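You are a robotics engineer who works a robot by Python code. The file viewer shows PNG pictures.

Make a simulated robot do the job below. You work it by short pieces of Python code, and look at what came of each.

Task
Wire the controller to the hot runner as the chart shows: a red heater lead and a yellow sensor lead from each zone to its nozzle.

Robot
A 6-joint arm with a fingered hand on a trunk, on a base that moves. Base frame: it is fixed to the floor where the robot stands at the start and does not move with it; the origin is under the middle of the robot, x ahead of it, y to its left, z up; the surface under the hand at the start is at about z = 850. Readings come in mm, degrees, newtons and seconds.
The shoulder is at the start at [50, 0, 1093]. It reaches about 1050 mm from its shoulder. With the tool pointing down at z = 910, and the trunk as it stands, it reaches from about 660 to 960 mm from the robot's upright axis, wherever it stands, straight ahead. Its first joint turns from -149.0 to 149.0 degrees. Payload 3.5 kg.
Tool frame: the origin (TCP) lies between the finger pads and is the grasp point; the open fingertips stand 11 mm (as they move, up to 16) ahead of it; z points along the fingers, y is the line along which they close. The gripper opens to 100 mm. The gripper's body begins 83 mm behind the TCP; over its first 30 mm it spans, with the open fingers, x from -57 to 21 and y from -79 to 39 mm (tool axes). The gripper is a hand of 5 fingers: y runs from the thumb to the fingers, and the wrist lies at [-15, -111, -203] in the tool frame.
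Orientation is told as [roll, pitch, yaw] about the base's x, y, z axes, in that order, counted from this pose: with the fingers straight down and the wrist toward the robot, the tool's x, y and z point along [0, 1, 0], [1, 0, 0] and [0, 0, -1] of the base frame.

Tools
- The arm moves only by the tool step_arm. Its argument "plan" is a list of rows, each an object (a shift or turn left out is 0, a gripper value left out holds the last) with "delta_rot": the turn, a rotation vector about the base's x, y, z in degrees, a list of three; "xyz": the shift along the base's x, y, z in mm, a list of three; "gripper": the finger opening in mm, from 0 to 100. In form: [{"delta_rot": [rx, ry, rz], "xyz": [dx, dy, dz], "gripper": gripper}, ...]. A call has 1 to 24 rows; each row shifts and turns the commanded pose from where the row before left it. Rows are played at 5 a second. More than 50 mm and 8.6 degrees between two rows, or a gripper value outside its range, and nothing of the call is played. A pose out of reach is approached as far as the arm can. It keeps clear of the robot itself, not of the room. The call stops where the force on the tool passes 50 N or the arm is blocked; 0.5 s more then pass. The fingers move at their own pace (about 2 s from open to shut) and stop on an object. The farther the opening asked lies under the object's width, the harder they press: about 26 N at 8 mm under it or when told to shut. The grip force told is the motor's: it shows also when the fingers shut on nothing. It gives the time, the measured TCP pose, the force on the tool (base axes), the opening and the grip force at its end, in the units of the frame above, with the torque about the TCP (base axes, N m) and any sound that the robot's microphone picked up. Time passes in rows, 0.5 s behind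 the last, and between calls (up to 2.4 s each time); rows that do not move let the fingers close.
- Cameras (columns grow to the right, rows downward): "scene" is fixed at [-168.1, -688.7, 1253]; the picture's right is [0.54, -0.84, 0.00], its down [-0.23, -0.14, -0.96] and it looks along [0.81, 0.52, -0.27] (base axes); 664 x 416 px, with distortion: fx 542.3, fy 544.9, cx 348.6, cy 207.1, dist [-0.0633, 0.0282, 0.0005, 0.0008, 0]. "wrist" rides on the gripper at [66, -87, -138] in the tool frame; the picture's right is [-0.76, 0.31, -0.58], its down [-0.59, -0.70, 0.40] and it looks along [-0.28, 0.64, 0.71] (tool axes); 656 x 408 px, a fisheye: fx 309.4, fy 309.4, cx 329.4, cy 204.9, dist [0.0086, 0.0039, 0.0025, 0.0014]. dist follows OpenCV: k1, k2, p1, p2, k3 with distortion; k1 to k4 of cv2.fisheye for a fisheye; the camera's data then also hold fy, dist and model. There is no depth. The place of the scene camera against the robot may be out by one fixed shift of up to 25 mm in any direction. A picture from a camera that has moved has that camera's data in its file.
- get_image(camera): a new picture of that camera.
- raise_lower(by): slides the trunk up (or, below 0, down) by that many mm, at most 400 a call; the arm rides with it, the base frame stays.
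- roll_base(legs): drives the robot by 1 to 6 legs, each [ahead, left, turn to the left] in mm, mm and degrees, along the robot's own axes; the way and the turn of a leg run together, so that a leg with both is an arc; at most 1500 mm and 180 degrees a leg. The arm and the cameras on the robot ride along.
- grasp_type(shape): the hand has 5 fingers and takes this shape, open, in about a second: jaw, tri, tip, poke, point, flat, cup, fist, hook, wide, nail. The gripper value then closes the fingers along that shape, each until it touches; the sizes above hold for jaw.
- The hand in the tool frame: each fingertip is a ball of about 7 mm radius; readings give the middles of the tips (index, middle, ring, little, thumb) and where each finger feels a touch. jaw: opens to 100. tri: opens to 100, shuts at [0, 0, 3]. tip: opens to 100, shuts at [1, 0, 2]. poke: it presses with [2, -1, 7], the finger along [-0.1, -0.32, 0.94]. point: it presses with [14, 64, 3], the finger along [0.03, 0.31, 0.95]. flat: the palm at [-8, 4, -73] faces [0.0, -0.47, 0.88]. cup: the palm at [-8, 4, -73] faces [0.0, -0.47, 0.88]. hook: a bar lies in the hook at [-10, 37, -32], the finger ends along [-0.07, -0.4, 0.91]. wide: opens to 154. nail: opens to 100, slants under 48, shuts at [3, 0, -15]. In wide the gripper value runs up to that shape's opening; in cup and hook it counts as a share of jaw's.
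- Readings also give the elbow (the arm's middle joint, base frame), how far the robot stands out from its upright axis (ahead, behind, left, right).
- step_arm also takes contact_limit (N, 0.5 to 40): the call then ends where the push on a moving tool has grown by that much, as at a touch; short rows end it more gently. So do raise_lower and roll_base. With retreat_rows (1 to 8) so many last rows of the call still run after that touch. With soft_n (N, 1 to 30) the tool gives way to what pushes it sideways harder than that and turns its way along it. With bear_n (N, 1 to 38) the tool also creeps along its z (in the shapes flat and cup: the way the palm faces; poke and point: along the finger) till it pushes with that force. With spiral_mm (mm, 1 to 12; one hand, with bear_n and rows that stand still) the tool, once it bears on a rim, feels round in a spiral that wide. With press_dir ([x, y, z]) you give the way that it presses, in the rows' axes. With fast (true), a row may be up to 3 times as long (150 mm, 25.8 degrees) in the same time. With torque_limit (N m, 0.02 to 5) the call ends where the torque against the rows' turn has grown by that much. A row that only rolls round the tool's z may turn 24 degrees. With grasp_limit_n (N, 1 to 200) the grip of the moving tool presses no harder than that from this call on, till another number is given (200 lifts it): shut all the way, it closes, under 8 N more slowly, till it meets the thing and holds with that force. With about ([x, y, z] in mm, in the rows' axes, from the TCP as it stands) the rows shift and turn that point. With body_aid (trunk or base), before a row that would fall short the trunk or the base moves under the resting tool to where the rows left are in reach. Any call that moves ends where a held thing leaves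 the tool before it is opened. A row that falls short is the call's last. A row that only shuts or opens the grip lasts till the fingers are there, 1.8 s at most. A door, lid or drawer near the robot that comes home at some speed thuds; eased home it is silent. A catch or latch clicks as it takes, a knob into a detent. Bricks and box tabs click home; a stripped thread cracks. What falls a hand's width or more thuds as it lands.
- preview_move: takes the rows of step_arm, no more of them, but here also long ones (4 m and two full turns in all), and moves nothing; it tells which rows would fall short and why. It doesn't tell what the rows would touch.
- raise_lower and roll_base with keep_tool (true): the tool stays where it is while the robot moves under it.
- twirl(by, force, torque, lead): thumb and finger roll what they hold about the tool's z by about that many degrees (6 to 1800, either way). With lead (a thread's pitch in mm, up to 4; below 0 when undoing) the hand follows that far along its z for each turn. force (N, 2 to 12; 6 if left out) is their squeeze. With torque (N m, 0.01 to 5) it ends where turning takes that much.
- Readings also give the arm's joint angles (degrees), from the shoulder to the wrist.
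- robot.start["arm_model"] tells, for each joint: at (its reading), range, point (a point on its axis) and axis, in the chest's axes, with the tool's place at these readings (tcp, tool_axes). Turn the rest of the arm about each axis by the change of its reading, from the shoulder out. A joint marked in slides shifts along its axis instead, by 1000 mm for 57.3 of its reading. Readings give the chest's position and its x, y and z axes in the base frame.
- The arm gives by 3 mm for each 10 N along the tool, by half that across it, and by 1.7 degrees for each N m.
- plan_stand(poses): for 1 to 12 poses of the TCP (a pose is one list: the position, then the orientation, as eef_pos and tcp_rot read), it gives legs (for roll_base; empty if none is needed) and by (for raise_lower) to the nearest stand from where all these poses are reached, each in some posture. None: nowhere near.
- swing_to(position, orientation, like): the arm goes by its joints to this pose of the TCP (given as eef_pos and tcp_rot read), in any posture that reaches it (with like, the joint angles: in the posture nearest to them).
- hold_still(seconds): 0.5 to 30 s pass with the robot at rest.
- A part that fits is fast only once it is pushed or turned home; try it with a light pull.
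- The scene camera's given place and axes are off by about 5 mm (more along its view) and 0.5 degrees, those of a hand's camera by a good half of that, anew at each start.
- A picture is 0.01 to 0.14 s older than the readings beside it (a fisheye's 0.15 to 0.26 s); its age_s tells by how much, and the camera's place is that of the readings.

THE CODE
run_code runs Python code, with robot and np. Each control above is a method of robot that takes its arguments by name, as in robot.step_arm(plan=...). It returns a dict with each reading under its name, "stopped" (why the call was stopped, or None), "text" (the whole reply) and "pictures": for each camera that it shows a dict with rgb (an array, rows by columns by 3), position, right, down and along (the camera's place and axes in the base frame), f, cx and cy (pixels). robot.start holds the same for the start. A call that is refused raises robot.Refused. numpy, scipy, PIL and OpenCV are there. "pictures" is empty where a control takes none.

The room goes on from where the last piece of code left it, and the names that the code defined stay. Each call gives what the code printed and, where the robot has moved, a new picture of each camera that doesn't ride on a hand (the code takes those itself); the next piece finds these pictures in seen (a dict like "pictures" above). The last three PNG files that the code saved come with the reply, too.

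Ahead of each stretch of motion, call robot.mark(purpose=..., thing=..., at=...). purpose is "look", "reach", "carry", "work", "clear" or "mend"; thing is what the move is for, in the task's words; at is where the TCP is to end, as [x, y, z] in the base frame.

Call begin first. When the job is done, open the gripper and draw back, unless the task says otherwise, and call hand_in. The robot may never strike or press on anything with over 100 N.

Request:
begin()

```text
The code runs in /workdir/runs/start0.
t: 0.0
eef_pos: [638.6, -418.4, 1238.0]
tcp_rot: [0.0, 0.0, 0.1]
force: [-0.1, -0.1, -0.1]
moment: [-0.03, 0.04, -0.01]
grip_width: 99.8
grasp_force: 0.0
shape: jaw
fingertips: [[6.6, 54.8, -0.1], [-11.4, 57.0, 4.1], [-27.6, 57.2, 0.1], [-42.5, 53.0, -20.8], [0.8, -58.8, 3.4]]
joint angles: [42.2, 118.3, 0.0, 14.5, 23.9, -89.2, -36.3]
elbow: [461.8, -371.4, 1393.4]
trunk travel left (down, up): [-588.0, 122.0]
robot x, y, heading: [-1.1, 1.0, 0.0]
stands out: [709.0, 310.0, 310.0, 485.0]
chest position: [-0.9, 0.4, 1092.9]
chest axes: [[1.0, 0.0, 0.0008], [0.0, 1.0, 0.0003], [-0.0008, -0.0003, 1.0]]
at 0 s; pictures: scene
```

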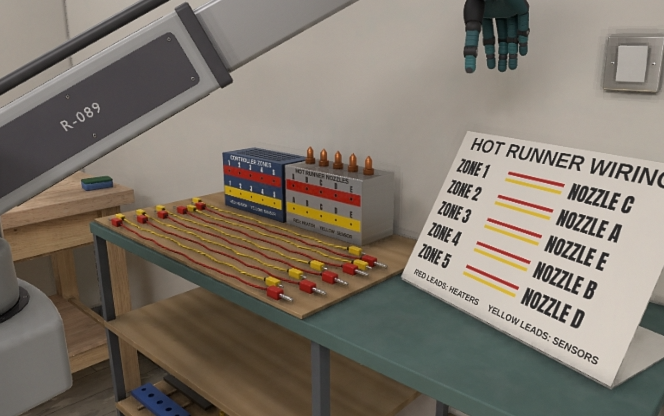

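```python
import cv2, json
from PIL import Image
print(robot.start.keys())
print(robot.start['text'] if 'text' in robot.start else '')
print(robot.start['arm_model'])
s=robot.get_image(camera='scene')
print(s.keys()); print(s['text'])
sc=s['pictures']['scene']
print({k:v for k,v in sc.items() if k!='rgb'})
w=robot.get_image(camera='wrist')
wr=w['pictures']['wrist']
print({k:v for k,v in wr.items() if k!='rgb'})
def save(img,name,scale=1,box=None):
    if box is not None:
        img=img[box[1]:box[3],box[0]:box[2]]
    img=np.clip(img,0,255).astype(np.uint8)
    im=Image.fromarray(img)
    if scale!=1: im=im.resize((int(im.width*scale),int(im.height*scale)),Image.LANCZOS)
    im.save(name)
save(sc['rgb'],'s1.png',4,(90,130,410,330))
save(wr['rgb'],'w1.png',2)
```

```text
dict_keys(['stopped', 'text', 't', 'eef_pos', 'tcp_rot', 'force', 'moment', 'grip_width', 'grasp_force', 'shape', 'fingertips', 'joint angles', 'elbow', 'trunk travel left (down, up)', 'robot x, y, heading', 'stands out', 'chest position', 'chest axes', 'pictures', 'arm_model'])
t: 0.0
eef_pos: [638.6, -418.4, 1238.0]
tcp_rot: [0.0, 0.0, 0.1]
force: [-0.1, -0.1, -0.1]
moment: [-0.03, 0.04, -0.01]
grip_width: 99.8
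grasp_force: 0.0
shape: jaw
fingertips: [[6.6, 54.8, -0.1], [-11.4, 57.0, 4.1], [-27.6, 57.2, 0.1], [-42.5, 53.0, -20.8], [0.8, -58.8, 3.4]]
joint angles: [42.2, 118.3, 0.0, 14.5, 23.9, -89.2, -36.3]
elbow: [461.8, -371.4, 1393.4]
trunk travel left (down, up): [-588.0, 122.0]
robot x, y, heading: [-1.1, 1.0, 0.0]
stands out: [709.0, 310.0, 310.0, 485.0]
chest position: [-0.9, 0.4, 1092.9]
chest axes: [[1.0, 0.0, 0.0008], [0.0, 1.0, 0.0003], [-0.0008, -0.0003, 1.0]]
{'at': [42.22, 118.34, 0.0, 14.47, 23.85, -89.24, -36.27], 'range': [[-147.0, 147.0], [38.0, 138.0], [0.0, 0.0], [0.0, 19.0], [-164.0, 164.0], [-115.0, 115.0], [-172.0, 172.0]], 'point': [[50.7, 0.3, -129.7], [50.8, 0.3, 0.3], [285.6, -212.6, 171.1], [463.3, -373.7, 300.3], [463.3, -373.7, 300.3], [528.5, -432.8, 347.7], [567.6, -432.8, 295.8]], 'axis': [[-0.0008, -0.0003, -1.0], [-0.672, -0.7406, 0.0007], [0.0, 0.0, 0.0], [0.6522, -0.5913, 0.4744], [0.6522, -0.5913, 0.4744], [-0.4727, -0.8064, -0.3553], [0.6012, -0.0003, -0.7991]], 'slides': [False, False, False, True, False, False, False], 'tcp': [639.6, -417.9, 144.7], 'tool_axes': [[0.0, 1.0, -0.0004], [1.0, 0.0, -0.0008], [-0.0008, -0.0004, -1.0]]}
dict_keys(['stopped', 'text', 'taken', 'pictures'])
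taken
{'position': array([-168.1, -688.7, 1253. ]), 'right': array([ 0.535 , -0.8449,  0.    ]), 'down': array([-0.2252, -0.1426, -0.9638]), 'along': array([ 0.8143,  0.5156, -0.2666]), 'f': 542.3, 'cx': 348.6, 'cy': 207.1, 'fy': 544.9, 'dist': array([-0.0633,  0.0282,  0.0005,  0.0008,  0.    ]), 'model': 'radial', 'age_s': 0.076}
{'position': array([ 551.5, -353.6, 1375.4]), 'right': array([ 0.3064, -0.7567,  0.5776]), 'down': array([-0.7022, -0.5893, -0.3995]), 'along': array([ 0.6427, -0.2832, -0.7118]), 'f': 309.4, 'cx': 329.4, 'cy': 204.9, 'fy': 309.4, 'dist': array([0.0086, 0.0039, 0.0025, 0.0014]), 'model': 'fisheye', 'age_s': 0.214}
at 0 s; pictures: s1.png, w1.png
```

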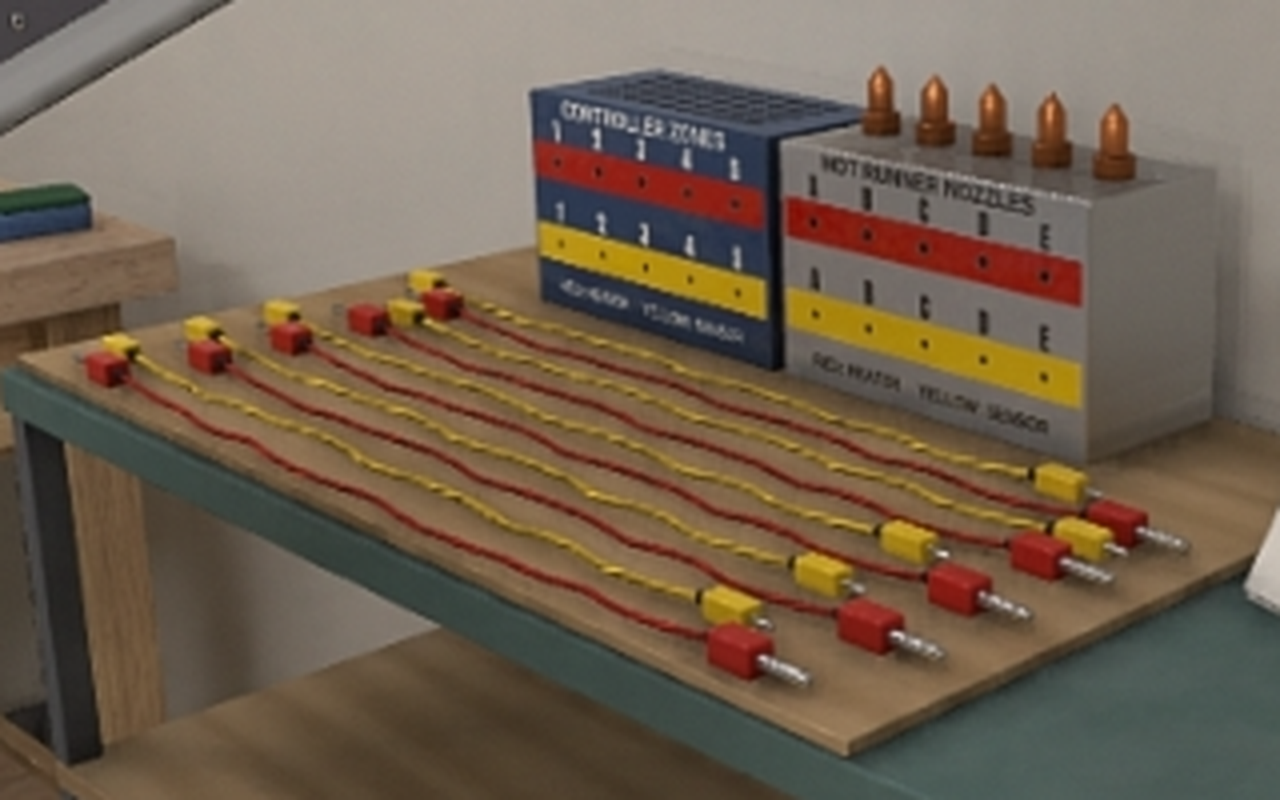

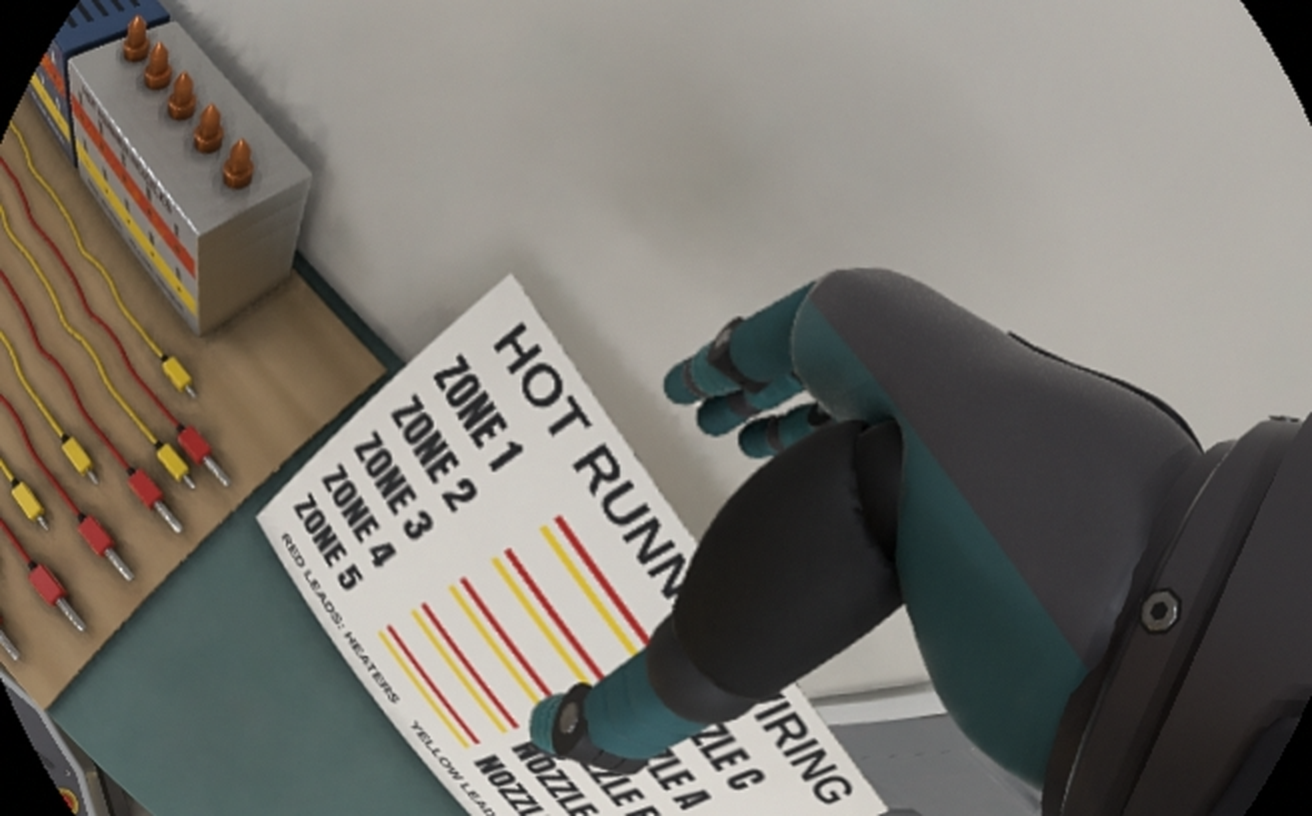

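```python
from scipy.spatial.transform import Rotation as Rot
from scipy.optimize import least_squares
np.set_printoptions(precision=2,suppress=True,linewidth=160)
def camR(c): return np.stack([c['right'],c['down'],c['along']],1)
def proj(c,P):
    P=np.atleast_2d(np.array(P,float))
    q=(P-c['position'])@camR(c)
    d=c['dist']
    if c['model']=='fisheye':
        r=np.hypot(q[:,0],q[:,1]); th=np.arctan2(r,q[:,2])
        td=th*(1+d[0]*th**2+d[1]*th**4+d[2]*th**6+d[3]*th**8)
        x=q[:,0]/np.maximum(r,1e-9)*td; y=q[:,1]/np.maximum(r,1e-9)*td
    else:
        a=q[:,0]/q[:,2]; b=q[:,1]/q[:,2]; r2=a*a+b*b
        k=1+d[0]*r2+d[1]*r2**2+d[4]*r2**3
        x=a*k+2*d[2]*a*b+d[3]*(r2+2*a*a); y=b*k+d[2]*(r2+2*b*b)+2*d[3]*a*b
    return np.stack([c['f']*x+c['cx'],c['fy']*y+c['cy']],1)
def ray(c,uv):
    uv=np.atleast_2d(np.array(uv,float))
    x=(uv[:,0]-c['cx'])/c['f']; y=(uv[:,1]-c['cy'])/c['fy']; d=c['dist']
    if c['model']=='fisheye':
        td=np.hypot(x,y); th=td.copy()
        for i in range(20): th=td/(1+d[0]*th**2+d[1]*th**4+d[2]*th**6+d[3]*th**8)
        q=np.stack([np.sin(th)*x/np.maximum(td,1e-9),np.sin(th)*y/np.maximum(td,1e-9),np.cos(th)],1)
    else:
        a=x.copy();b=y.copy()
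        for i in range(20):
            r2=a*a+b*b;k=1+d[0]*r2+d[1]*r2**2+d[4]*r2**3
            a,b=(x-2*d[2]*a*b-d[3]*(r2+2*a*a))/k,(y-d[2]*(r2+2*b*b)-2*d[3]*a*b)/k
        q=np.stack([a,b,np.ones_like(a)],1); q/=np.linalg.norm(q,axis=1)[:,None]
    return q@camR(c).T
def onplane(c,uv,val,ax=2):
    r=ray(c,uv); t=(val-c['position'][ax])/r[:,ax]
    return c['position']+r*t[:,None]
def tri(obs):
    A=np.zeros((3,3));b=np.zeros(3)
    for c,uv in obs:
        r=ray(c,uv)[0];M=np.eye(3)-np.outer(r,r);A+=M;b+=M@c['position']
    P=np.linalg.solve(A,b)
    return P,[ (proj(c,P)[0]-uv).round(1) for c,uv in obs]
def S(u,v): return np.array([90+(u+.5)/4-.5,130+(v+.5)/4-.5])
def W(u,v): return np.array([(u+.5)/2-.5,(v+.5)/2-.5])
for n,a,b in [('box fr bot',(1088,460),(199,335)),('box fr top',(1090,203),(199,234)),('box back top',(1216,168),(311,175)),('nozE tip',(1115,103),(243,140)),('nozA tip',(881,66),(139,15)),('box fl top',(783,140),(70,60)),('mat corner',(848,750),(50,708)),('y plug',(1060,482),(177,372)),('r plug',(1118,523),(193,443))]:
    print(n,*tri([(sc,S(*a)),(wr,W(*b))]))
save(sc['rgb'],'s2.png',4,(400,120,664,400))
```

```text
box fr bot [ 747.98 -142.05  877.2 ] [array([0.5, 0.1]), array([-0.6, -0.2])]
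box fr top [ 748.82 -142.29 1013.04] [array([0.8, 0.2]), array([-1.1, -0.5])]
box back top [ 846.53 -162.33 1016.28] [array([0.8, 0.1]), array([-1. , -0.4])]
nozE tip [ 802.58 -125.39 1054.04] [array([1. , 0.3]), array([-1.3, -0.6])]
nozA tip [ 834.04   48.76 1053.46] [array([1. , 0.6]), array([-1.3, -1. ])]
box fl top [ 786.5    83.71 1014.09] [array([1.2, 0.8]), array([-1.5, -1.2])]
mat corner [ 438.61 -223.39  865.05] [array([2.7, 0.9]), array([-2.9, -0.5])]
y plug [ 709.05 -150.54  878.38] [array([1.2, 0.3]), array([-1.4, -0.5])]
r plug [ 672.3  -204.12  879.84] [array([0.6, 0.1]), array([-0.6, -0.2])]
at 0 s; pictures: s2.png
```

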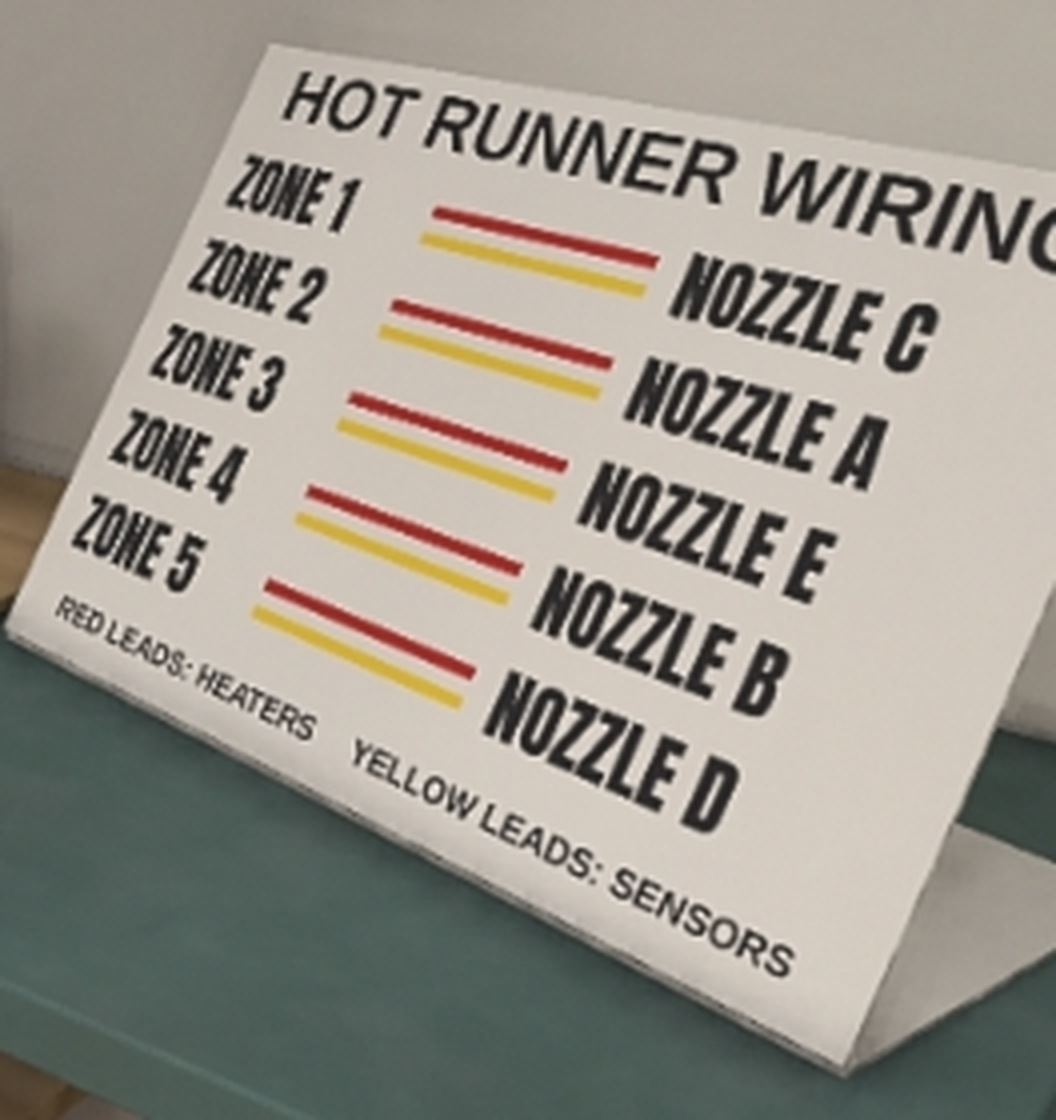

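```python
def avg(cam,n=6):
    ims=[robot.get_image(camera=cam)['pictures'][cam] for i in range(n)]
    c=dict(ims[-1]); c['rgb']=np.mean([i['rgb'].astype(float) for i in ims],0); return c
sc0=avg('scene',10); wr0=avg('wrist',10)
R0=np.array([[0,1,0],[1,0,0],[0,0,-1.]]).T
def Rtool(rpy): return Rot.from_euler('xyz',rpy,degrees=True).as_matrix()@R0
def rpy_of(R): return Rot.from_matrix(R@R0.T).as_euler('xyz',degrees=True)
st=robot.start
tips=np.array(st['fingertips'])@Rtool(st['tcp_rot']).T+st['eef_pos']
print(tips); print(proj(sc0,tips)); print(proj(wr0,tips))
def show(c,name,box=None,scale=4,pts=None,lines=None,grid=None,gain=1.0):
    img=c['rgb']*gain
    if box is None: box=(0,0,img.shape[1],img.shape[0])
    box=[int(round(b)) for b in box]
    box=[max(box[0],0),max(box[1],0),min(box[2],img.shape[1]),min(box[3],img.shape[0])]
    im=np.clip(img[box[1]:box[3],box[0]:box[2]],0,255).astype(np.uint8)
    im=cv2.resize(im,None,fx=scale,fy=scale,interpolation=cv2.INTER_CUBIC)
    f=lambda p:(int(round(((p[0]-box[0]+.5)*scale-.5)*16)),int(round(((p[1]-box[1]+.5)*scale-.5)*16)))
    if grid:
        for x in range((box[0]//grid+1)*grid,box[2],grid):
            X=f((x,0))[0]//16; cv2.line(im,(X,0),(X,8),(0,255,255),1); cv2.putText(im,str(x),(X-12,20),0,0.4,(0,255,255),1)
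        for y in range((box[1]//grid+1)*grid,box[3],grid):
            Y=f((0,y))[1]//16; cv2.line(im,(0,Y),(8,Y),(0,255,255),1); cv2.putText(im,str(y),(10,Y+4),0,0.4,(0,255,255),1)
    if pts is not None:
        for p in pts: cv2.circle(im,f(p),3*16,(0,255,0),1,cv2.LINE_AA,4)
    if lines is not None:
        for a,b in lines: cv2.line(im,f(a),f(b),(0,255,255),1,cv2.LINE_AA,4)
    if name: Image.fromarray(im).save(name)
    return im
show(sc0,'a.png',(440,0,560,100),8,proj(sc0,tips),grid=10)
show(sc0,'b.png',(210,135,400,260),7,grid=10)
show(sc0,'c.png',(85,185,225,245),9,grid=10)
```

```text
[[ 693.39 -411.7  1238.1 ]
 [ 695.62 -429.7  1233.9 ]
 [ 695.85 -445.9  1237.9 ]
 [ 691.67 -460.81 1258.8 ]
 [ 579.8  -417.7  1234.6 ]]
[[492.52  67.5 ]
 [504.01  70.44]
 [514.53  68.  ]
 [524.5   54.09]
 [470.98  71.16]]
[[341.64 189.04]
 [358.13 205.15]
 [378.43 216.17]
 [413.51 221.7 ]
 [279.56 357.95]]
at 0 s; pictures: a.png, b.png, c.png
```

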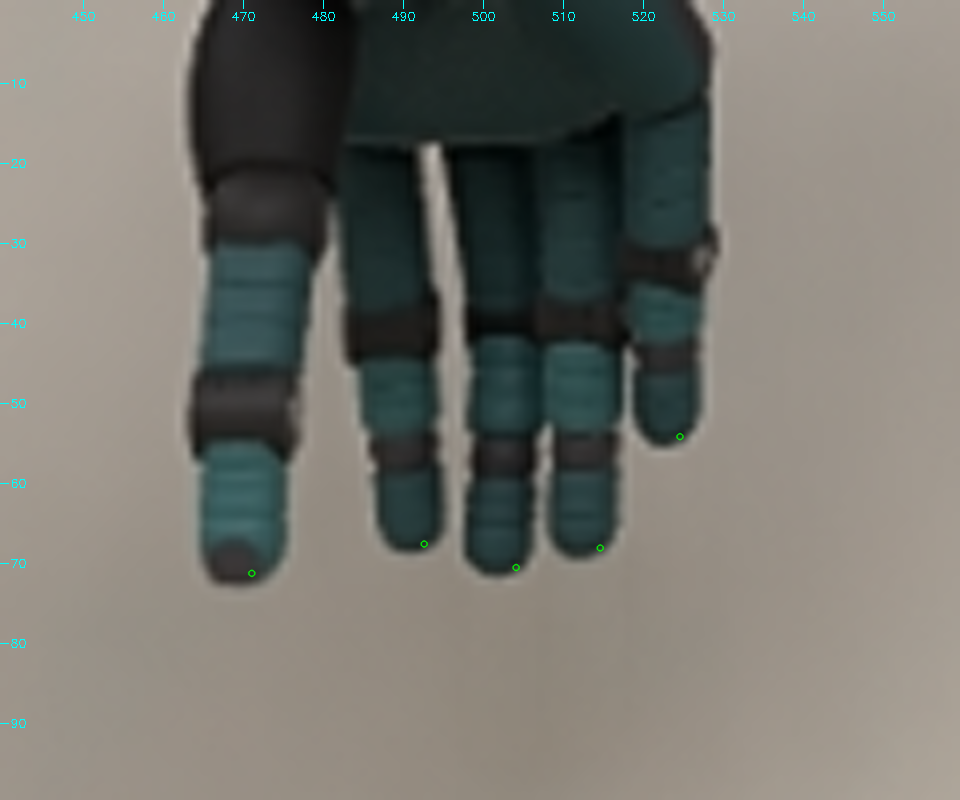

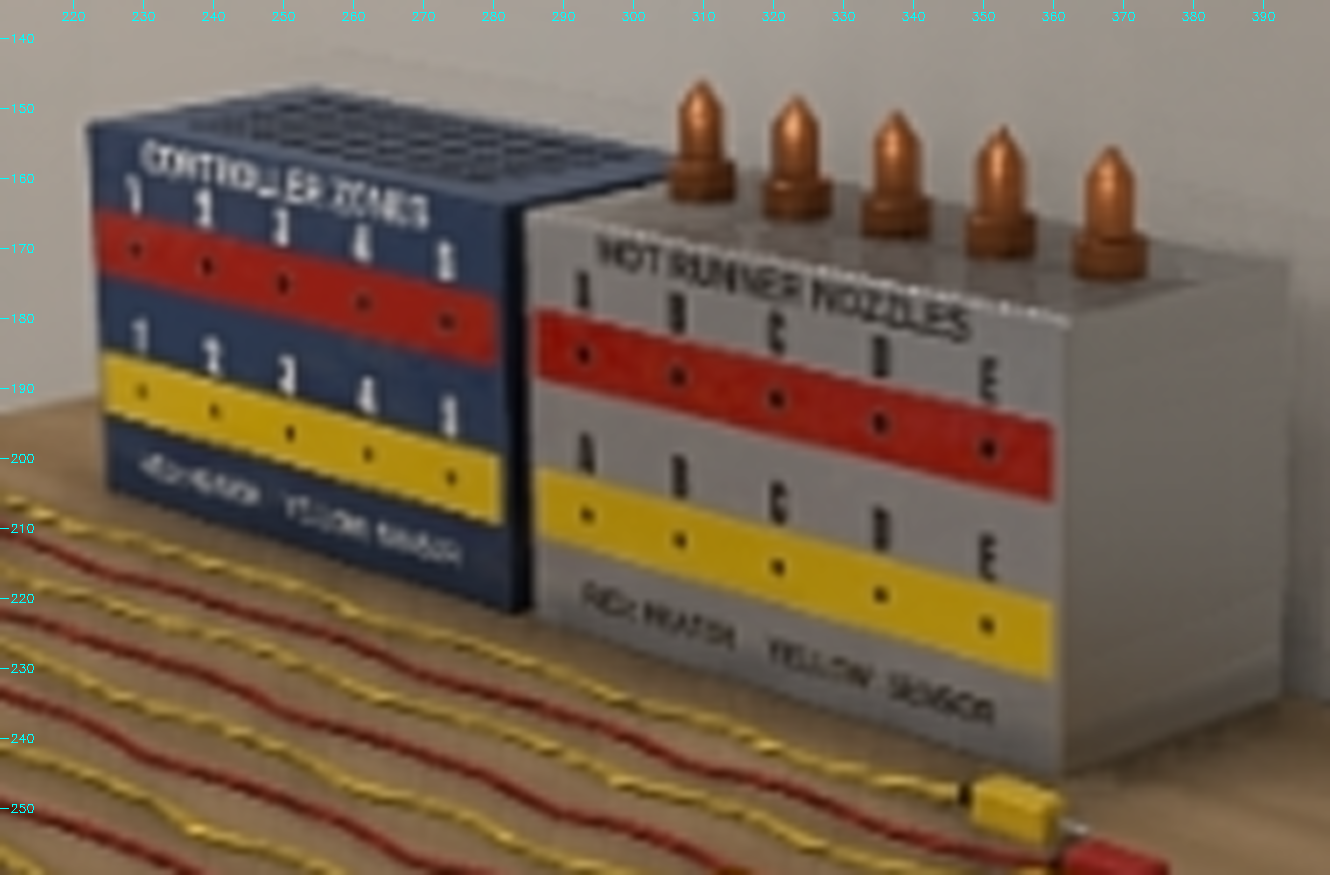

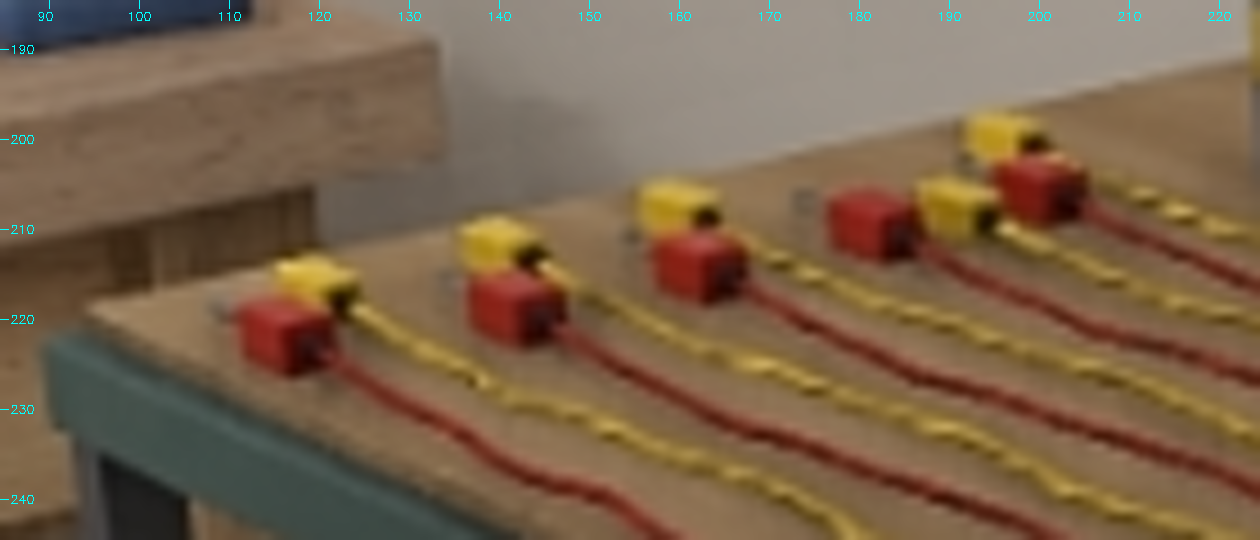

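```python
def adj(c,p):
    d=dict(c); d['position']=c['position']+p[:3]; R=Rot.from_rotvec(np.radians(p[3:6])).as_matrix()
    for k in('right','down','along'): d[k]=R@c[k]
    return d
def Z(box,s): return lambda u,v: np.array([box[0]+(u+.5)/s-.5,box[1]+(v+.5)/s-.5])
A=Z((440,0),8);B=Z((210,135),7)
tipobs=np.array([A(410,519),A(499,543),A(585,525),A(667,414),A(241,548)])
sockS={'r':[B(135,250),B(207,266),B(283,284),B(363,303),B(447,321),B(583,354),B(678,375),B(777,398),B(880,422),B(988,448)],
       'y':[B(142,392),B(214,411),B(290,432),B(368,455),B(451,478),B(587,514),B(680,540),B(778,567),B(881,595),B(987,625)]}
pairs=[((1088,460),(199,335)),((1090,203),(199,234)),((1216,168),(311,175)),((1115,103),(243,140)),((881,66),(139,15)),((783,140),(70,60)),((848,750),(50,708)),((1060,482),(177,372)),((1118,523),(193,443))]
def res(p,ret=False):
    c=adj(sc0,p[:6]); r=[p[:3]/12,p[3:6]/0.4]
    r.append((proj(c,tips)-tipobs).ravel()/0.5)
    Ps=[]
    for a,b in pairs:
        P,e=tri([(c,S(*a)),(wr0,W(*b))]); Ps.append(P)
        r.append((proj(c,P)[0]-S(*a))/1.0)
    Ps=np.array(Ps)
    r.append([(Ps[0,2]-Ps[6,2])/3,(Ps[1,2]-Ps[5,2])/2,(Ps[1,2]-Ps[2,2])/2])
    if ret: return c,Ps
    return np.concatenate([np.ravel(x) for x in r])
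o=least_squares(res,np.zeros(6)); print(o.x,o.cost); scA,Ps=res(o.x,True); print(Ps)
```

```text
[-2.45 -3.34  3.74 -0.44  0.41 -0.02] 7.758004763086878
[[ 753.41 -139.54  865.71]
 [ 754.74 -139.15 1003.51]
 [ 856.29 -158.4  1005.26]
 [ 810.9  -120.9  1044.17]
 [ 843.03   56.68 1043.11]
 [ 793.47   91.03 1003.75]
 [ 438.19 -223.61  857.73]
 [ 713.44 -148.47  867.52]
 [ 675.64 -203.22  869.85]]
at 0 s; pictures: none, as the robot has not moved
```

```python
p0=Ps[1];p1=Ps[5]; u=(p1-p0);u[2]=0;u/=np.linalg.norm(u); n=np.array([u[1],-u[0],0]); print(u,n,np.degrees(np.arctan2(n[1],n[0])))
for k in 'ry':
    r=ray(scA,sockS[k]); t=((p0-scA['position'])@n)/(r@n); P=scA['position']+r*t[:,None]; print(k,P, np.diff(P@u))
Lp=[(107,370),(119,349),(208,357),(202,330),(290,338),(281,313),(367,319),(404,311),(441,303),(426,282)]
Rp=[(740,652),(731,607),(870,626),(821,574),(959,589),(909,542),(1040,555),(1081,539),(1118,523),(1060,482)]
PL=onplane(scA,[S(*a) for a in Lp],868);PR=onplane(scA,[S(*a) for a in Rp],868)
for a,b in zip(PL,PR): print(a,b,'depth',(a-p0)@n,(b-p0)@n,'along',(a-p0)@u,(b-p0)@u,np.linalg.norm(a-b))
print(onplane(scA,[S(20,356),S(848,750)],860), onplane(scA,[S(3,372),S(900,800)],850))
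print(onplane(scA,[(402,277),(611,389)],850))
print(tri([(scA,(467,131)),(wr0,W(511,274))]),tri([(scA,(401.5,277)),(wr0,W(258,515))]))
```

```text
[0.17 0.99 0.  ] [ 0.99 -0.17  0.  ] -9.551644577725645
r [[ 830.4   310.46  957.96]
 [ 823.1   267.08  958.38]
 [ 815.72  223.23  958.4 ]
 [ 808.29  179.06  958.4 ]
 [ 800.82  134.68  959.1 ]
 [ 789.42   66.97  958.85]
 [ 781.92   22.38  959.37]
 [ 774.47  -21.88  959.52]
 [ 767.09  -65.75  959.66]
 [ 759.73 -109.52  959.54]] [-44.   -44.46 -44.79 -45.   -68.66 -45.22 -44.89 -44.48 -44.39]
y [[ 830.52  311.2   903.45]
 [ 823.16  267.45  903.85]
 [ 815.72  223.23  903.91]
 [ 808.41  179.79  903.43]
 [ 800.96  135.52  903.47]
 [ 789.44   67.04  904.11]
 [ 782.01   22.91  904.05]
 [ 774.55  -21.44  904.12]
 [ 767.07  -65.86  904.31]
 [ 759.75 -109.39  904.12]] [-44.36 -44.84 -44.05 -44.89 -69.44 -44.75 -44.98 -45.04 -44.15]
[563.   426.14 868.  ] [ 467.68 -142.32  868.  ] depth -282.8858911329601 -282.55203660024733 along 525.6438526480313 -50.755024403955204 576.3989737374973
[593.36 457.28 868.  ] [ 501.32 -109.21  868.  ] depth -258.11124417079833 -254.87312266128436 along 561.385808174505 -12.526033611418917 573.9209767668557
[612.92 396.8  868.  ] [ 518.47 -172.54  868.  ] depth -228.79277509583372 -227.45651601037815 along 504.9872678538874 -72.1313094106672 577.1201242481561
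[647.65 448.27 868.  ] [ 552.14 -119.85  868.  ] depth -203.07519848374125 -202.99337306145952 along 561.5083179664853 -14.577428121937997 576.0857518995372
[666.62 386.82 868.  ] [ 572.2  -182.38  868.  ] depth -174.1722184827662 -172.84175805217896 along 504.05920482930424 -72.91334133877544 576.9740801428035
[700.54 437.2  868.  ] [ 605.24 -131.24  868.  ] depth -149.08688072666078 -148.73947230231002 along 559.3757821043179 -17.000232614760094 576.3761194186138
[721.62 379.05 868.  ] [ 625.32 -191.87  868.  ] depth -118.64449393408825 -118.8764422447996 along 505.5218000569363 -73.45744176628429 578.9792882843135
[747.36 373.13 868.  ] [ 652.51 -197.76  868.  ] depth -92.28450709009047 -91.09038576465353 along 503.96228503858725 -74.75493631428456 578.7184533226228
[773.73 367.09 868.  ] [ 679.68 -202.25  868.  ] depth -65.2764092089931 -63.55273212735185 along 502.375710747462 -74.67680429627607 577.0550893814084
[804.66 415.11 868.  ] [ 712.23 -149.12  868.  ] depth -42.74791502889299 -40.26460979040514 along 554.8650044358386 -16.88533840250305 571.7557357304505
[[ 565.86  520.57  860.  ]
 [ 434.72 -223.67  860.  ]] [[ 558.56  529.59  850.  ]
 [ 428.33 -252.97  850.  ]]
[[ 679.7  -274.01  850.  ]
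 [ 503.43 -660.78  850.  ]]
(array([ 799.51, -340.17, 1114.58]), [array([ 0.1, -0. ]), array([-0.1, -0. ])]) (array([ 665.25, -279.71,  856.68]), [array([-0.2, -0. ]), array([0.2, 0. ])])
at 0 s; pictures: none, as the robot has not moved
```

```python
robot.mark(purpose='reach',thing='yellow sensor lead nearest the boxes, left plug',at=[805,415,868])
r=robot.grasp_type(shape='tip'); print(r['text'])
sc1=avg('scene',6); wr1=avg('wrist',6)
tips1=np.array(r['fingertips'])@Rtool(r['tcp_rot']).T+r['eef_pos']
show(sc1,'a.png',(420,0,580,110),6,proj(adj(sc1,o.x),tips1),grid=10)
show(wr1,'b.png',None,2,proj(wr1,tips1))
```

```text
t: 0.9
eef_pos: [638.4, -418.2, 1238.1]
tcp_rot: [0.0, -0.1, 0.1]
force: [-0.1, 0.1, -0.2]
moment: [-0.05, -0.02, 0.0]
grip_width: 99.9
grasp_force: 0.2
shape: tip
fingertips: [[1.3, 54.6, 0.8], [-9.1, -10.8, -29.9], [-24.0, -15.7, -36.5], [-34.3, -13.7, -43.1], [0.8, -58.8, 3.4]]
joint angles: [42.2, 118.4, 0.0, 14.4, 23.9, -89.2, -36.2]
elbow: [461.8, -371.4, 1393.4]
trunk travel left (down, up): [-588.0, 122.0]
robot x, y, heading: [-1.1, 1.0, 0.0]
stands out: [702.0, 310.0, 310.0, 485.0]
chest position: [-1.0, 0.4, 1092.9]
chest axes: [[1.0, 0.0, 0.0008], [0.0, 1.0, 0.0003], [-0.0008, -0.0003, 1.0]]
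at 1 s; pictures: scene, a.png, b.png
```

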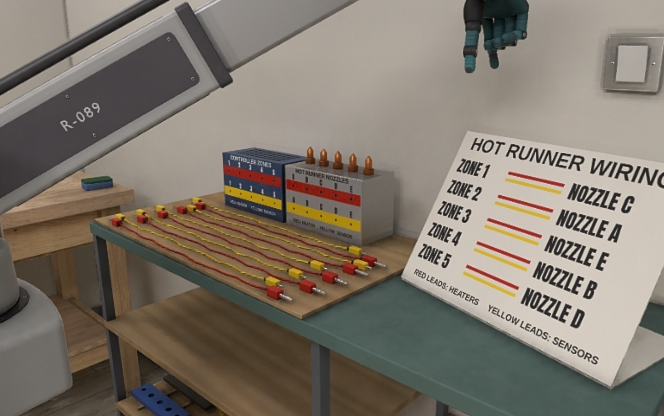

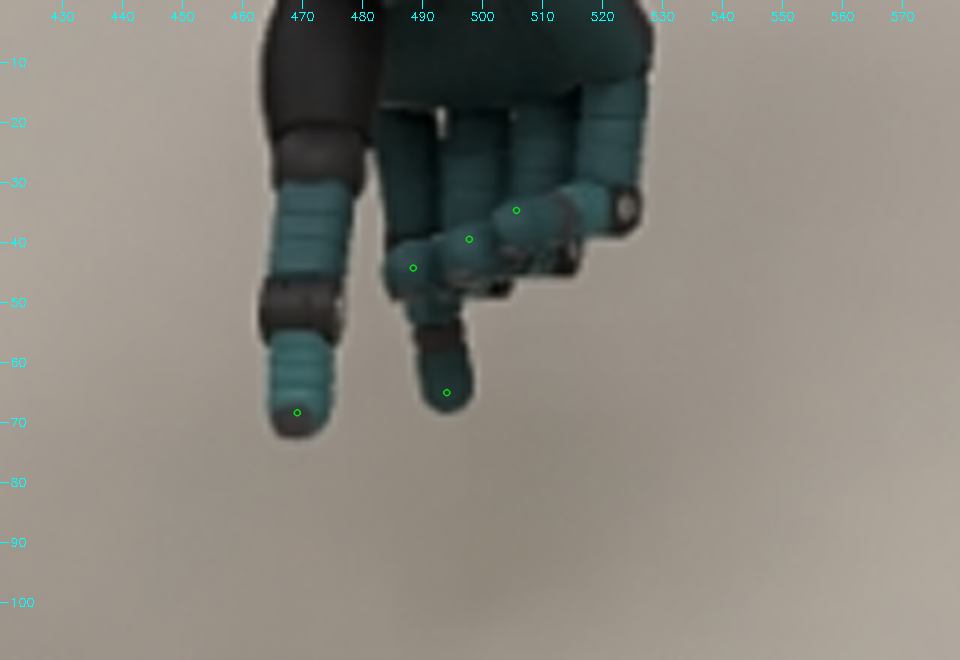

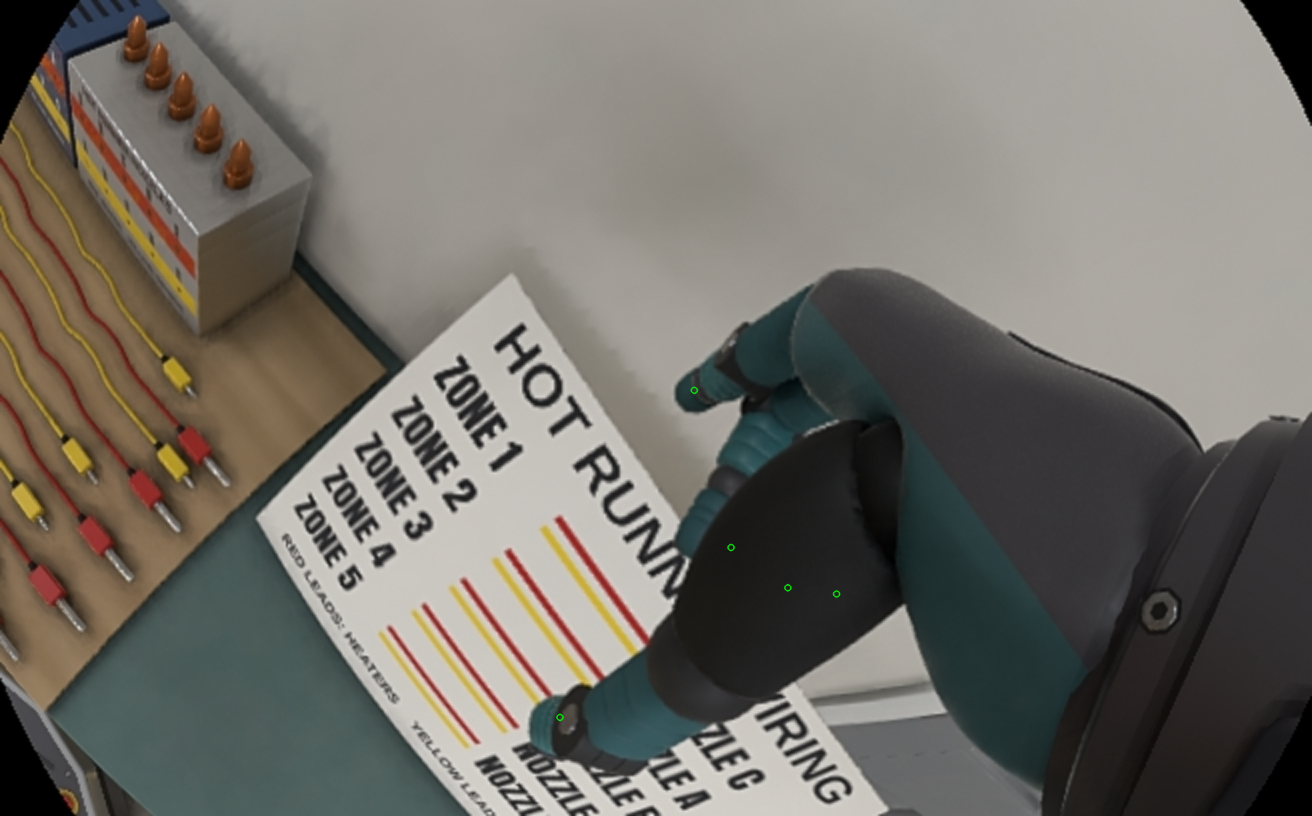

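```python
am=robot.start['arm_model']
AX=np.array(am['axis'],float);PT=np.array(am['point'],float);AT=np.array(am['at']);RG=np.array(am['range'])
TCP0=np.array(am['tcp']);TA0=np.array(am['tool_axes']).T
def fk(q,chest=np.array([0,0,1093.]),head=0):
    R=np.eye(3);t=np.zeros(3)
    for i in range(7):
        if i==2: continue
        d=q[i]-AT[i]; a=AX[i]/np.linalg.norm(AX[i])
        if i==3: t=t+R@(a*d*1000/57.3)
        else:
            Ri=Rot.from_rotvec(a*np.radians(d)).as_matrix(); t=t+R@(PT[i]-Ri@PT[i]); R=R@Ri
    H=Rot.from_euler('z',head,degrees=True).as_matrix()
    return chest+H@(R@TCP0+t),H@R@TA0
def ik(P,R,q0,chest=np.array([0,0,1093.]),head=0):
    idx=[0,1,3,4,5,6]
    def f(x):
        q=np.zeros(7);q[idx]=x;p,r=fk(q,chest,head)
        return np.r_[(p-P)/5,np.degrees(Rot.from_matrix(r@R.T).as_rotvec())]
    s=least_squares(f,np.array(q0,float)[idx],method='lm');q=np.zeros(7);q[idx]=s.x;return q
ZU=np.array([0,0,1.])
def handR(d,t,mode='A',roll=0):
    # d: pin direction (horizontal), t: tilt of the fingers toward the pin
    d=np.array(d,float);d/=np.linalg.norm(d);t=np.radians(t)
    dn=-ZU-(-ZU@d)*d; dn/=np.linalg.norm(dn)
    z=dn*np.cos(t)+d*np.sin(t); x=d*np.cos(t)-dn*np.sin(t)
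    if mode=='B': x=-x
    R=np.stack([x,np.cross(z,x),z],1)
    return Rot.from_rotvec(d*np.radians(roll)).as_matrix()@R
def PW(dep,al,z): return np.array([p0[0],p0[1],0])+dep*n+al*u+z*ZU
def slerp(Ra,Rb,s): return Rot.from_rotvec(s*Rot.from_matrix(Rb@Ra.T).as_rotvec()).as_matrix()@Ra
def chain(poses,q,chest,head=0,N=8):
    out=[];P,R=fk(q,chest,head)
    for nm,P2,R2 in poses:
        qs=[]
        for s in np.linspace(0,1,N+1)[1:]:
            q=ik(P+(P2-P)*s,slerp(R,R2,s),q,chest,head);qs.append(q)
        qs=np.array(qs);P,R=P2,R2
        print(f'{nm:10s}',q[[0,1,3,4,5,6]].round(0),'min',qs.min(0)[[3,4,5,6]].round(0),'max',qs.max(0)[[3,4,5,6]].round(0))
    return q
def test(chest,head=0):
    print('chest',chest)
    poses=[('L1',PW(-42,555,871),handR(u,30)),('z1',PW(-13,460,904),handR(n,30)),('R1 A',PW(-92,-75,871),handR(-u,30)),('E',PW(-13,30,904),handR(n,30)),
    ('L5',PW(-283,525,871),handR(u,30)),('z5',PW(-13,280,959),handR(n,30)),('R5 A',PW(-283,-50,871),handR(-u,30)),('A',PW(-13,210,959),handR(n,30)),
    ('L1',PW(-42,555,871),handR(u,30)),('R1 B',PW(-41,-17,871),handR(-u,47,'B')),('E B',PW(-13,30,904),handR(n,47,'B')),('R5 B',PW(-283,-50,871),handR(-u,47,'B')),('A B',PW(-13,210,959),handR(n,47,'B'))]
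    chain(poses,AT,np.array(chest,float),head)
test([0,0,1093]); test([0,0,1215]);test([0,150,1215])
```

```text
chest [0, 0, 1093]
L1         [-27.  86.  13.  -4. -39.  49.] min [  6.  -4. -86. -27.] max [ 13.  22. -39.  49.]
z1         [-33.  89.  19. -46. -96. 141.] min [ 13. -46. -96.  68.] max [ 19. -17. -42. 141.]
R1 A       [   8.   86.   15.  -28. -124.  184.] min [  14.  -45. -124.  147.] max [  18.  -28. -101.  184.]
E          [ -2.  88.   7. -44. -73. 120.] min [   7.  -46. -120.  120.] max [ 14. -33. -73. 175.]
L5         [-41.  84.   2. -19. -40.  70.] min [ -0. -43. -68.  70.] max [  5. -19. -40. 115.]
z5         [-23.  93.  12. -46. -91. 131.] min [  2. -46. -91.  82.] max [ 12. -27. -45. 131.]
R5 A       [   5.   84.    4.  -25. -124.  188.] min [   4.  -46. -124.  138.] max [ 11. -25. -98. 188.]
A          [-17.  93.  10. -46. -87. 127.] min [   5.  -46. -122.  127.] max [ 10. -29. -87. 181.]
L1         [-27.  86.  13.  -4. -39.  49.] min [  9. -45. -80.  49.] max [ 13.  -4. -39. 122.]
R1 B       [ -1.  83.   6. -55. -56.  15.] min [  6. -55. -60.  15.] max [ 11.  -8. -46.  44.]
E B        [  20.   86.    6.   54.  -60. -134.] min [   2.  -50.  -60. -134.] max [  6.  54. -27.   5.]
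R5 B       [ -2.  78.  -8. -58. -55.  21.] min [  -8.  -58.  -55. -126.] max [  2.  50. -25.  21.]
A B        [   2.   92.    5.   43.  -50. -114.] min [  -8.  -54.  -50. -114.] max [  5.  43. -30.  12.]
chest [0, 0, 1215]
L1         [-27.  76.  14.  -5. -30.  50.] min [  5.  -5. -85. -28.] max [ 14.  22. -30.  50.]
z1         [-33.  80.  19. -45. -90. 148.] min [ 14. -47. -90.  73.] max [ 19. -21. -33. 148.]
R1 A       [   8.   77.   16.  -25. -116.  189.] min [  15.  -44. -116.  154.] max [ 18. -25. -95. 189.]
E          [ -2.  77.   8. -48. -65. 128.] min [   8.  -48. -112.  128.] max [ 15. -31. -65. 181.]
L5         [-41.  71.   3. -26. -28.  79.] min [  1. -48. -59.  79.] max [  6. -26. -28. 125.]
z5         [-23.  83.  13. -47. -84. 138.] min [  3. -47. -84.  93.] max [ 13. -35. -34. 138.]
R5 A       [   5.   72.    5.  -22. -113.  194.] min [   5.  -46. -113.  146.] max [ 12. -22. -90. 194.]
A          [-17.  82.  11. -47. -80. 135.] min [   6.  -47. -112.  135.] max [ 11. -27. -80. 187.]
L1         [-27.  76.  14.  -5. -30.  50.] min [ 10. -47. -73.  50.] max [ 14.  -5. -30. 129.]
R1 B       [ -1.  71.   7. -62. -50.  27.] min [  7. -62. -52.  27.] max [ 12. -10. -36.  47.]
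E B        [  20.   74.    7.   60.  -53. -146.] min [   4.  -61.  -53. -146.] max [  7.  60. -14.  19.]
R5 B       [ -2.  59.  -6. -72. -47.  42.] min [  -6.  -73.  -47. -140.] max [ 4. 60. -9. 42.]
A B        [   2.   79.    6.   51.  -41. -127.] min [  -5.  -71.  -41. -127.] max [  6.  51. -15.  35.]
chest [0, 150, 1215]
L1         [-15.  75.  11.  13. -30.  26.] min [  5.  13. -85. -29.] max [ 11.  23. -30.  26.]
z1         [-24.  79.  15. -47. -82. 142.] min [ 10. -48. -82.  52.] max [ 15.  -6. -29. 142.]
R1 A       [  19.   77.   18.  -32. -111.  178.] min [  14.  -46. -111.  147.] max [ 18. -32. -87. 178.]
E          [ 12.  77.   9. -45. -55. 117.] min [   9.  -48. -106.  117.] max [ 17. -36. -55. 171.]
L5         [-25.  67.  -1.  -2. -21.  47.] min [ -2. -44. -49.  47.] max [  6.  -2. -21. 112.]
z5         [-10.  82.  10. -47. -75. 130.] min [ -1. -47. -75.  69.] max [ 10. -19. -25. 130.]
R5 A       [  20.   73.    7.  -32. -107.  180.] min [   7.  -47. -107.  138.] max [  9. -32. -81. 180.]
A          [ -4.  82.   9. -46. -70. 126.] min [   7.  -47. -105.  126.] max [  9. -35. -70. 174.]
L1         [-15.  75.  11.  13. -30.  26.] min [  7. -45. -63.  26.] max [ 11.  13. -29. 120.]
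R1 B       [ 14.  72.   8. -59. -38.  17.] min [  8. -59. -43.  15.] max [ 10.   4. -34.  26.]
E B        [  32.   76.   10.   60.  -65. -152.] min [   6.  -53.  -65. -152.] max [ 10.  60. -15.   4.]
R5 B       [ 23.  61.  -4. -73. -27.  28.] min [  -4.  -73.  -55. -147.] max [ 7. 61. -8. 28.]
A B        [  16.   80.    7.   56.  -53. -138.] min [  -4.  -66.  -53. -138.] max [  7.  56. -11.  16.]
at 1 s; pictures: none, as the robot has not moved
```

```python
def test2(chest,head=0):
    print('chest',chest)
    poses=[('L1',PW(-42,555,871),handR(u,30)),('z1',PW(-10,460,904),handR(n,30)),('z1r',PW(-10,460,959),handR(n,30)),('mid',PW(-120,200,1000),handR(u,0)),('R1 B',PW(-41,-17,871),handR(-u,47,'B')),('E B',PW(-10,30,904),handR(n,47,'B')),('R5 B',PW(-283,-50,871),handR(-u,47,'B')),('R5 Bup',PW(-283,-50,940),handR(-u,47,'B')),('A B',PW(-10,210,959),handR(n,47,'B')),('mid',PW(-150,350,1000),handR(u,0)),
    ('L5',PW(-283,525,871),handR(u,30)),('L5up',PW(-283,515,940),handR(u,30)),('z5',PW(-13,280,959),handR(n,30)),('R5 A',PW(-283,-50,871),handR(-u,30))]
    chain(poses,AT,np.array(chest,float),head)
test2([-80,260,1093]);test2([-70,270,1190])
print(onplane(scA,[(133,190),(0,225),(0,190)],800))
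```

```text
chest [-80, 260, 1093]
L1         [ -5.  86.  13.  20. -43.  15.] min [  9.  20. -86. -29.] max [ 13.  23. -43.  15.]
z1         [-14.  89.  17. -46. -82. 128.] min [ 12. -46. -82.  34.] max [ 17.   7. -40. 128.]
z1r        [-14.  93.  17. -46. -84. 125.] min [ 17. -46. -84. 125.] max [ 17. -46. -82. 127.]
mid        [ 17. 100.   8.   5. -63.  -8.] min [  8. -45. -78.  -8.] max [ 15.   5. -58. 112.]
R1 B       [ 21.  84.  13. -44. -40.  -6.] min [  9. -44. -61. -12.] max [ 13.   0. -40.  -6.]
E B        [  36.   87.   17.   56.  -74. -143.] min [  11.  -31.  -74. -143.] max [ 17.  56. -28. -23.]
R5 B       [ 31.  81.   0. -37. -32. -15.] min [   0.  -37.  -64. -137.] max [ 14.  55. -26. -15.]
R5 Bup     [ 31.  90.  -0. -31. -39. -23.] min [ -0. -36. -39. -23.] max [  0. -31. -33. -16.]
A B        [  23.   91.   13.   53.  -65. -132.] min [   0.  -19.  -65. -132.] max [ 13.  53. -33. -38.]
mid        [  3. 101.   6.  -5. -64.   8.] min [   6.   -5.  -64. -117.] max [ 11.  49. -49.   8.]
L5         [ -9.  83.  -0.  17. -40.  19.] min [ -0.  -2. -62.  10.] max [  5.  17. -40.  19.]
L5up       [ -8.  92.  -1.  16. -48.  21.] min [ -1.  16. -48.  20.] max [ -1.  17. -41.  21.]
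z5         [ -1.  93.  14. -43. -75. 115.] min [ -0. -43. -75.  35.] max [ 14.   6. -46. 115.]
R5 A       [  26.   86.   13.  -37. -114.  167.] min [  12.  -46. -114.  123.] max [ 13. -37. -81. 167.]
chest [-70, 270, 1190]
L1         [ -4.  78.  13.  25. -36.   9.] min [  8.  22. -85. -30.] max [ 13.  25. -36.   9.]
z1         [-13.  81.  17. -47. -76. 133.] min [ 12. -47. -76.  30.] max [ 17.  10. -32. 133.]
z1r        [-13.  85.  17. -46. -79. 130.] min [ 17. -47. -79. 130.] max [ 17. -46. -76. 132.]
mid        [ 18.  91.   7.   6. -55. -11.] min [  7. -46. -72. -11.] max [ 14.   6. -48. 117.]
R1 B       [ 22.  76.  14. -50. -34.   3.] min [  8. -50. -52. -12.] max [ 14.   1. -34.   3.]
E B        [  37.   80.   17.   58.  -71. -150.] min [  12.  -38.  -71. -150.] max [ 17.  58. -20. -16.]
R5 B       [ 33.  70.   1. -50. -23.  -1.] min [   1.  -50.  -61. -145.] max [ 14.  58. -16.  -1.]
R5 Bup     [ 33.  78.   0. -39. -28. -13.] min [  0. -49. -28. -13.] max [  1. -39. -24.  -3.]
A B        [  24.   83.   13.   56.  -62. -140.] min [   1.  -24.  -62. -140.] max [ 13.  56. -22. -33.]
mid        [  4.  91.   5.  -4. -54.   7.] min [   5.   -4.  -55. -126.] max [ 11.  53. -41.   7.]
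L5         [ -8.  72.   0.  25. -29.  10.] min [  0.  -2. -52.   9.] max [  4.  25. -29.  13.]
L5up       [ -6.  80.  -1.  21. -37.  14.] min [ -1.  21. -37.  11.] max [ -0.  24. -30.  14.]
z5         [  0.  85.  14. -45. -69. 120.] min [ -0. -45. -69.  31.] max [ 14.   9. -35. 120.]
R5 A       [  27.   78.   13.  -36. -107.  171.] min [  12.  -47. -107.  128.] max [ 13. -36. -75. 171.]
[[ 948.31  893.97  800.  ]
 [ 495.63  875.07  800.  ]
 [ 694.19 1294.16  800.  ]]
at 1 s; pictures: none, as the robot has not moved
```

```python
robot.mark(purpose='reach',thing='yellow sensor lead nearest the boxes, left plug',at=[805,415,871])
r=robot.roll_base(legs=[[-100,265,0]]); print(r['text'])
LOG=[]
def snap(r,n=4,scene=True):
    d={'r':{k:v for k,v in r.items() if k not in('pictures','text')},'w':avg('wrist',n)}
    if scene: d['s']=avg('scene',n)
    d['P']=np.array(r['eef_pos'],float); d['R']=Rtool(r['tcp_rot']); d['tips']=np.array(r['fingertips'])
    LOG.append(d); return d
d=snap(r)
show(d['w'],'b.png',None,2)
```

```text
t: 3.1
eef_pos: [535.6, -153.4, 1237.9]
tcp_rot: [0.0, -0.1, -0.2]
force: [-0.4, -0.1, 0.2]
moment: [-0.01, 0.01, 0.04]
grip_width: 99.9
grasp_force: 0.0
shape: tip
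fingertips: [[1.3, 54.6, 0.8], [-8.7, -12.5, -32.2], [-24.4, -16.3, -41.3], [-34.4, -15.8, -48.4], [0.8, -58.8, 3.4]]
joint angles: [42.2, 118.3, 0.0, 14.5, 23.9, -89.2, -36.3]
elbow: [355.6, -106.5, 1395.0]
trunk travel left (down, up): [-588.0, 122.0]
robot x, y, heading: [-99.1, 264.4, -0.7]
stands out: [702.0, 344.0, 310.0, 485.0]
chest position: [-102.7, 266.1, 1093.8]
chest axes: [[1.0, -0.003, 0.0007], [0.003, 1.0, 0.0005], [-0.0007, -0.0005, 1.0]]
at 3 s; pictures: scene, b.png
```

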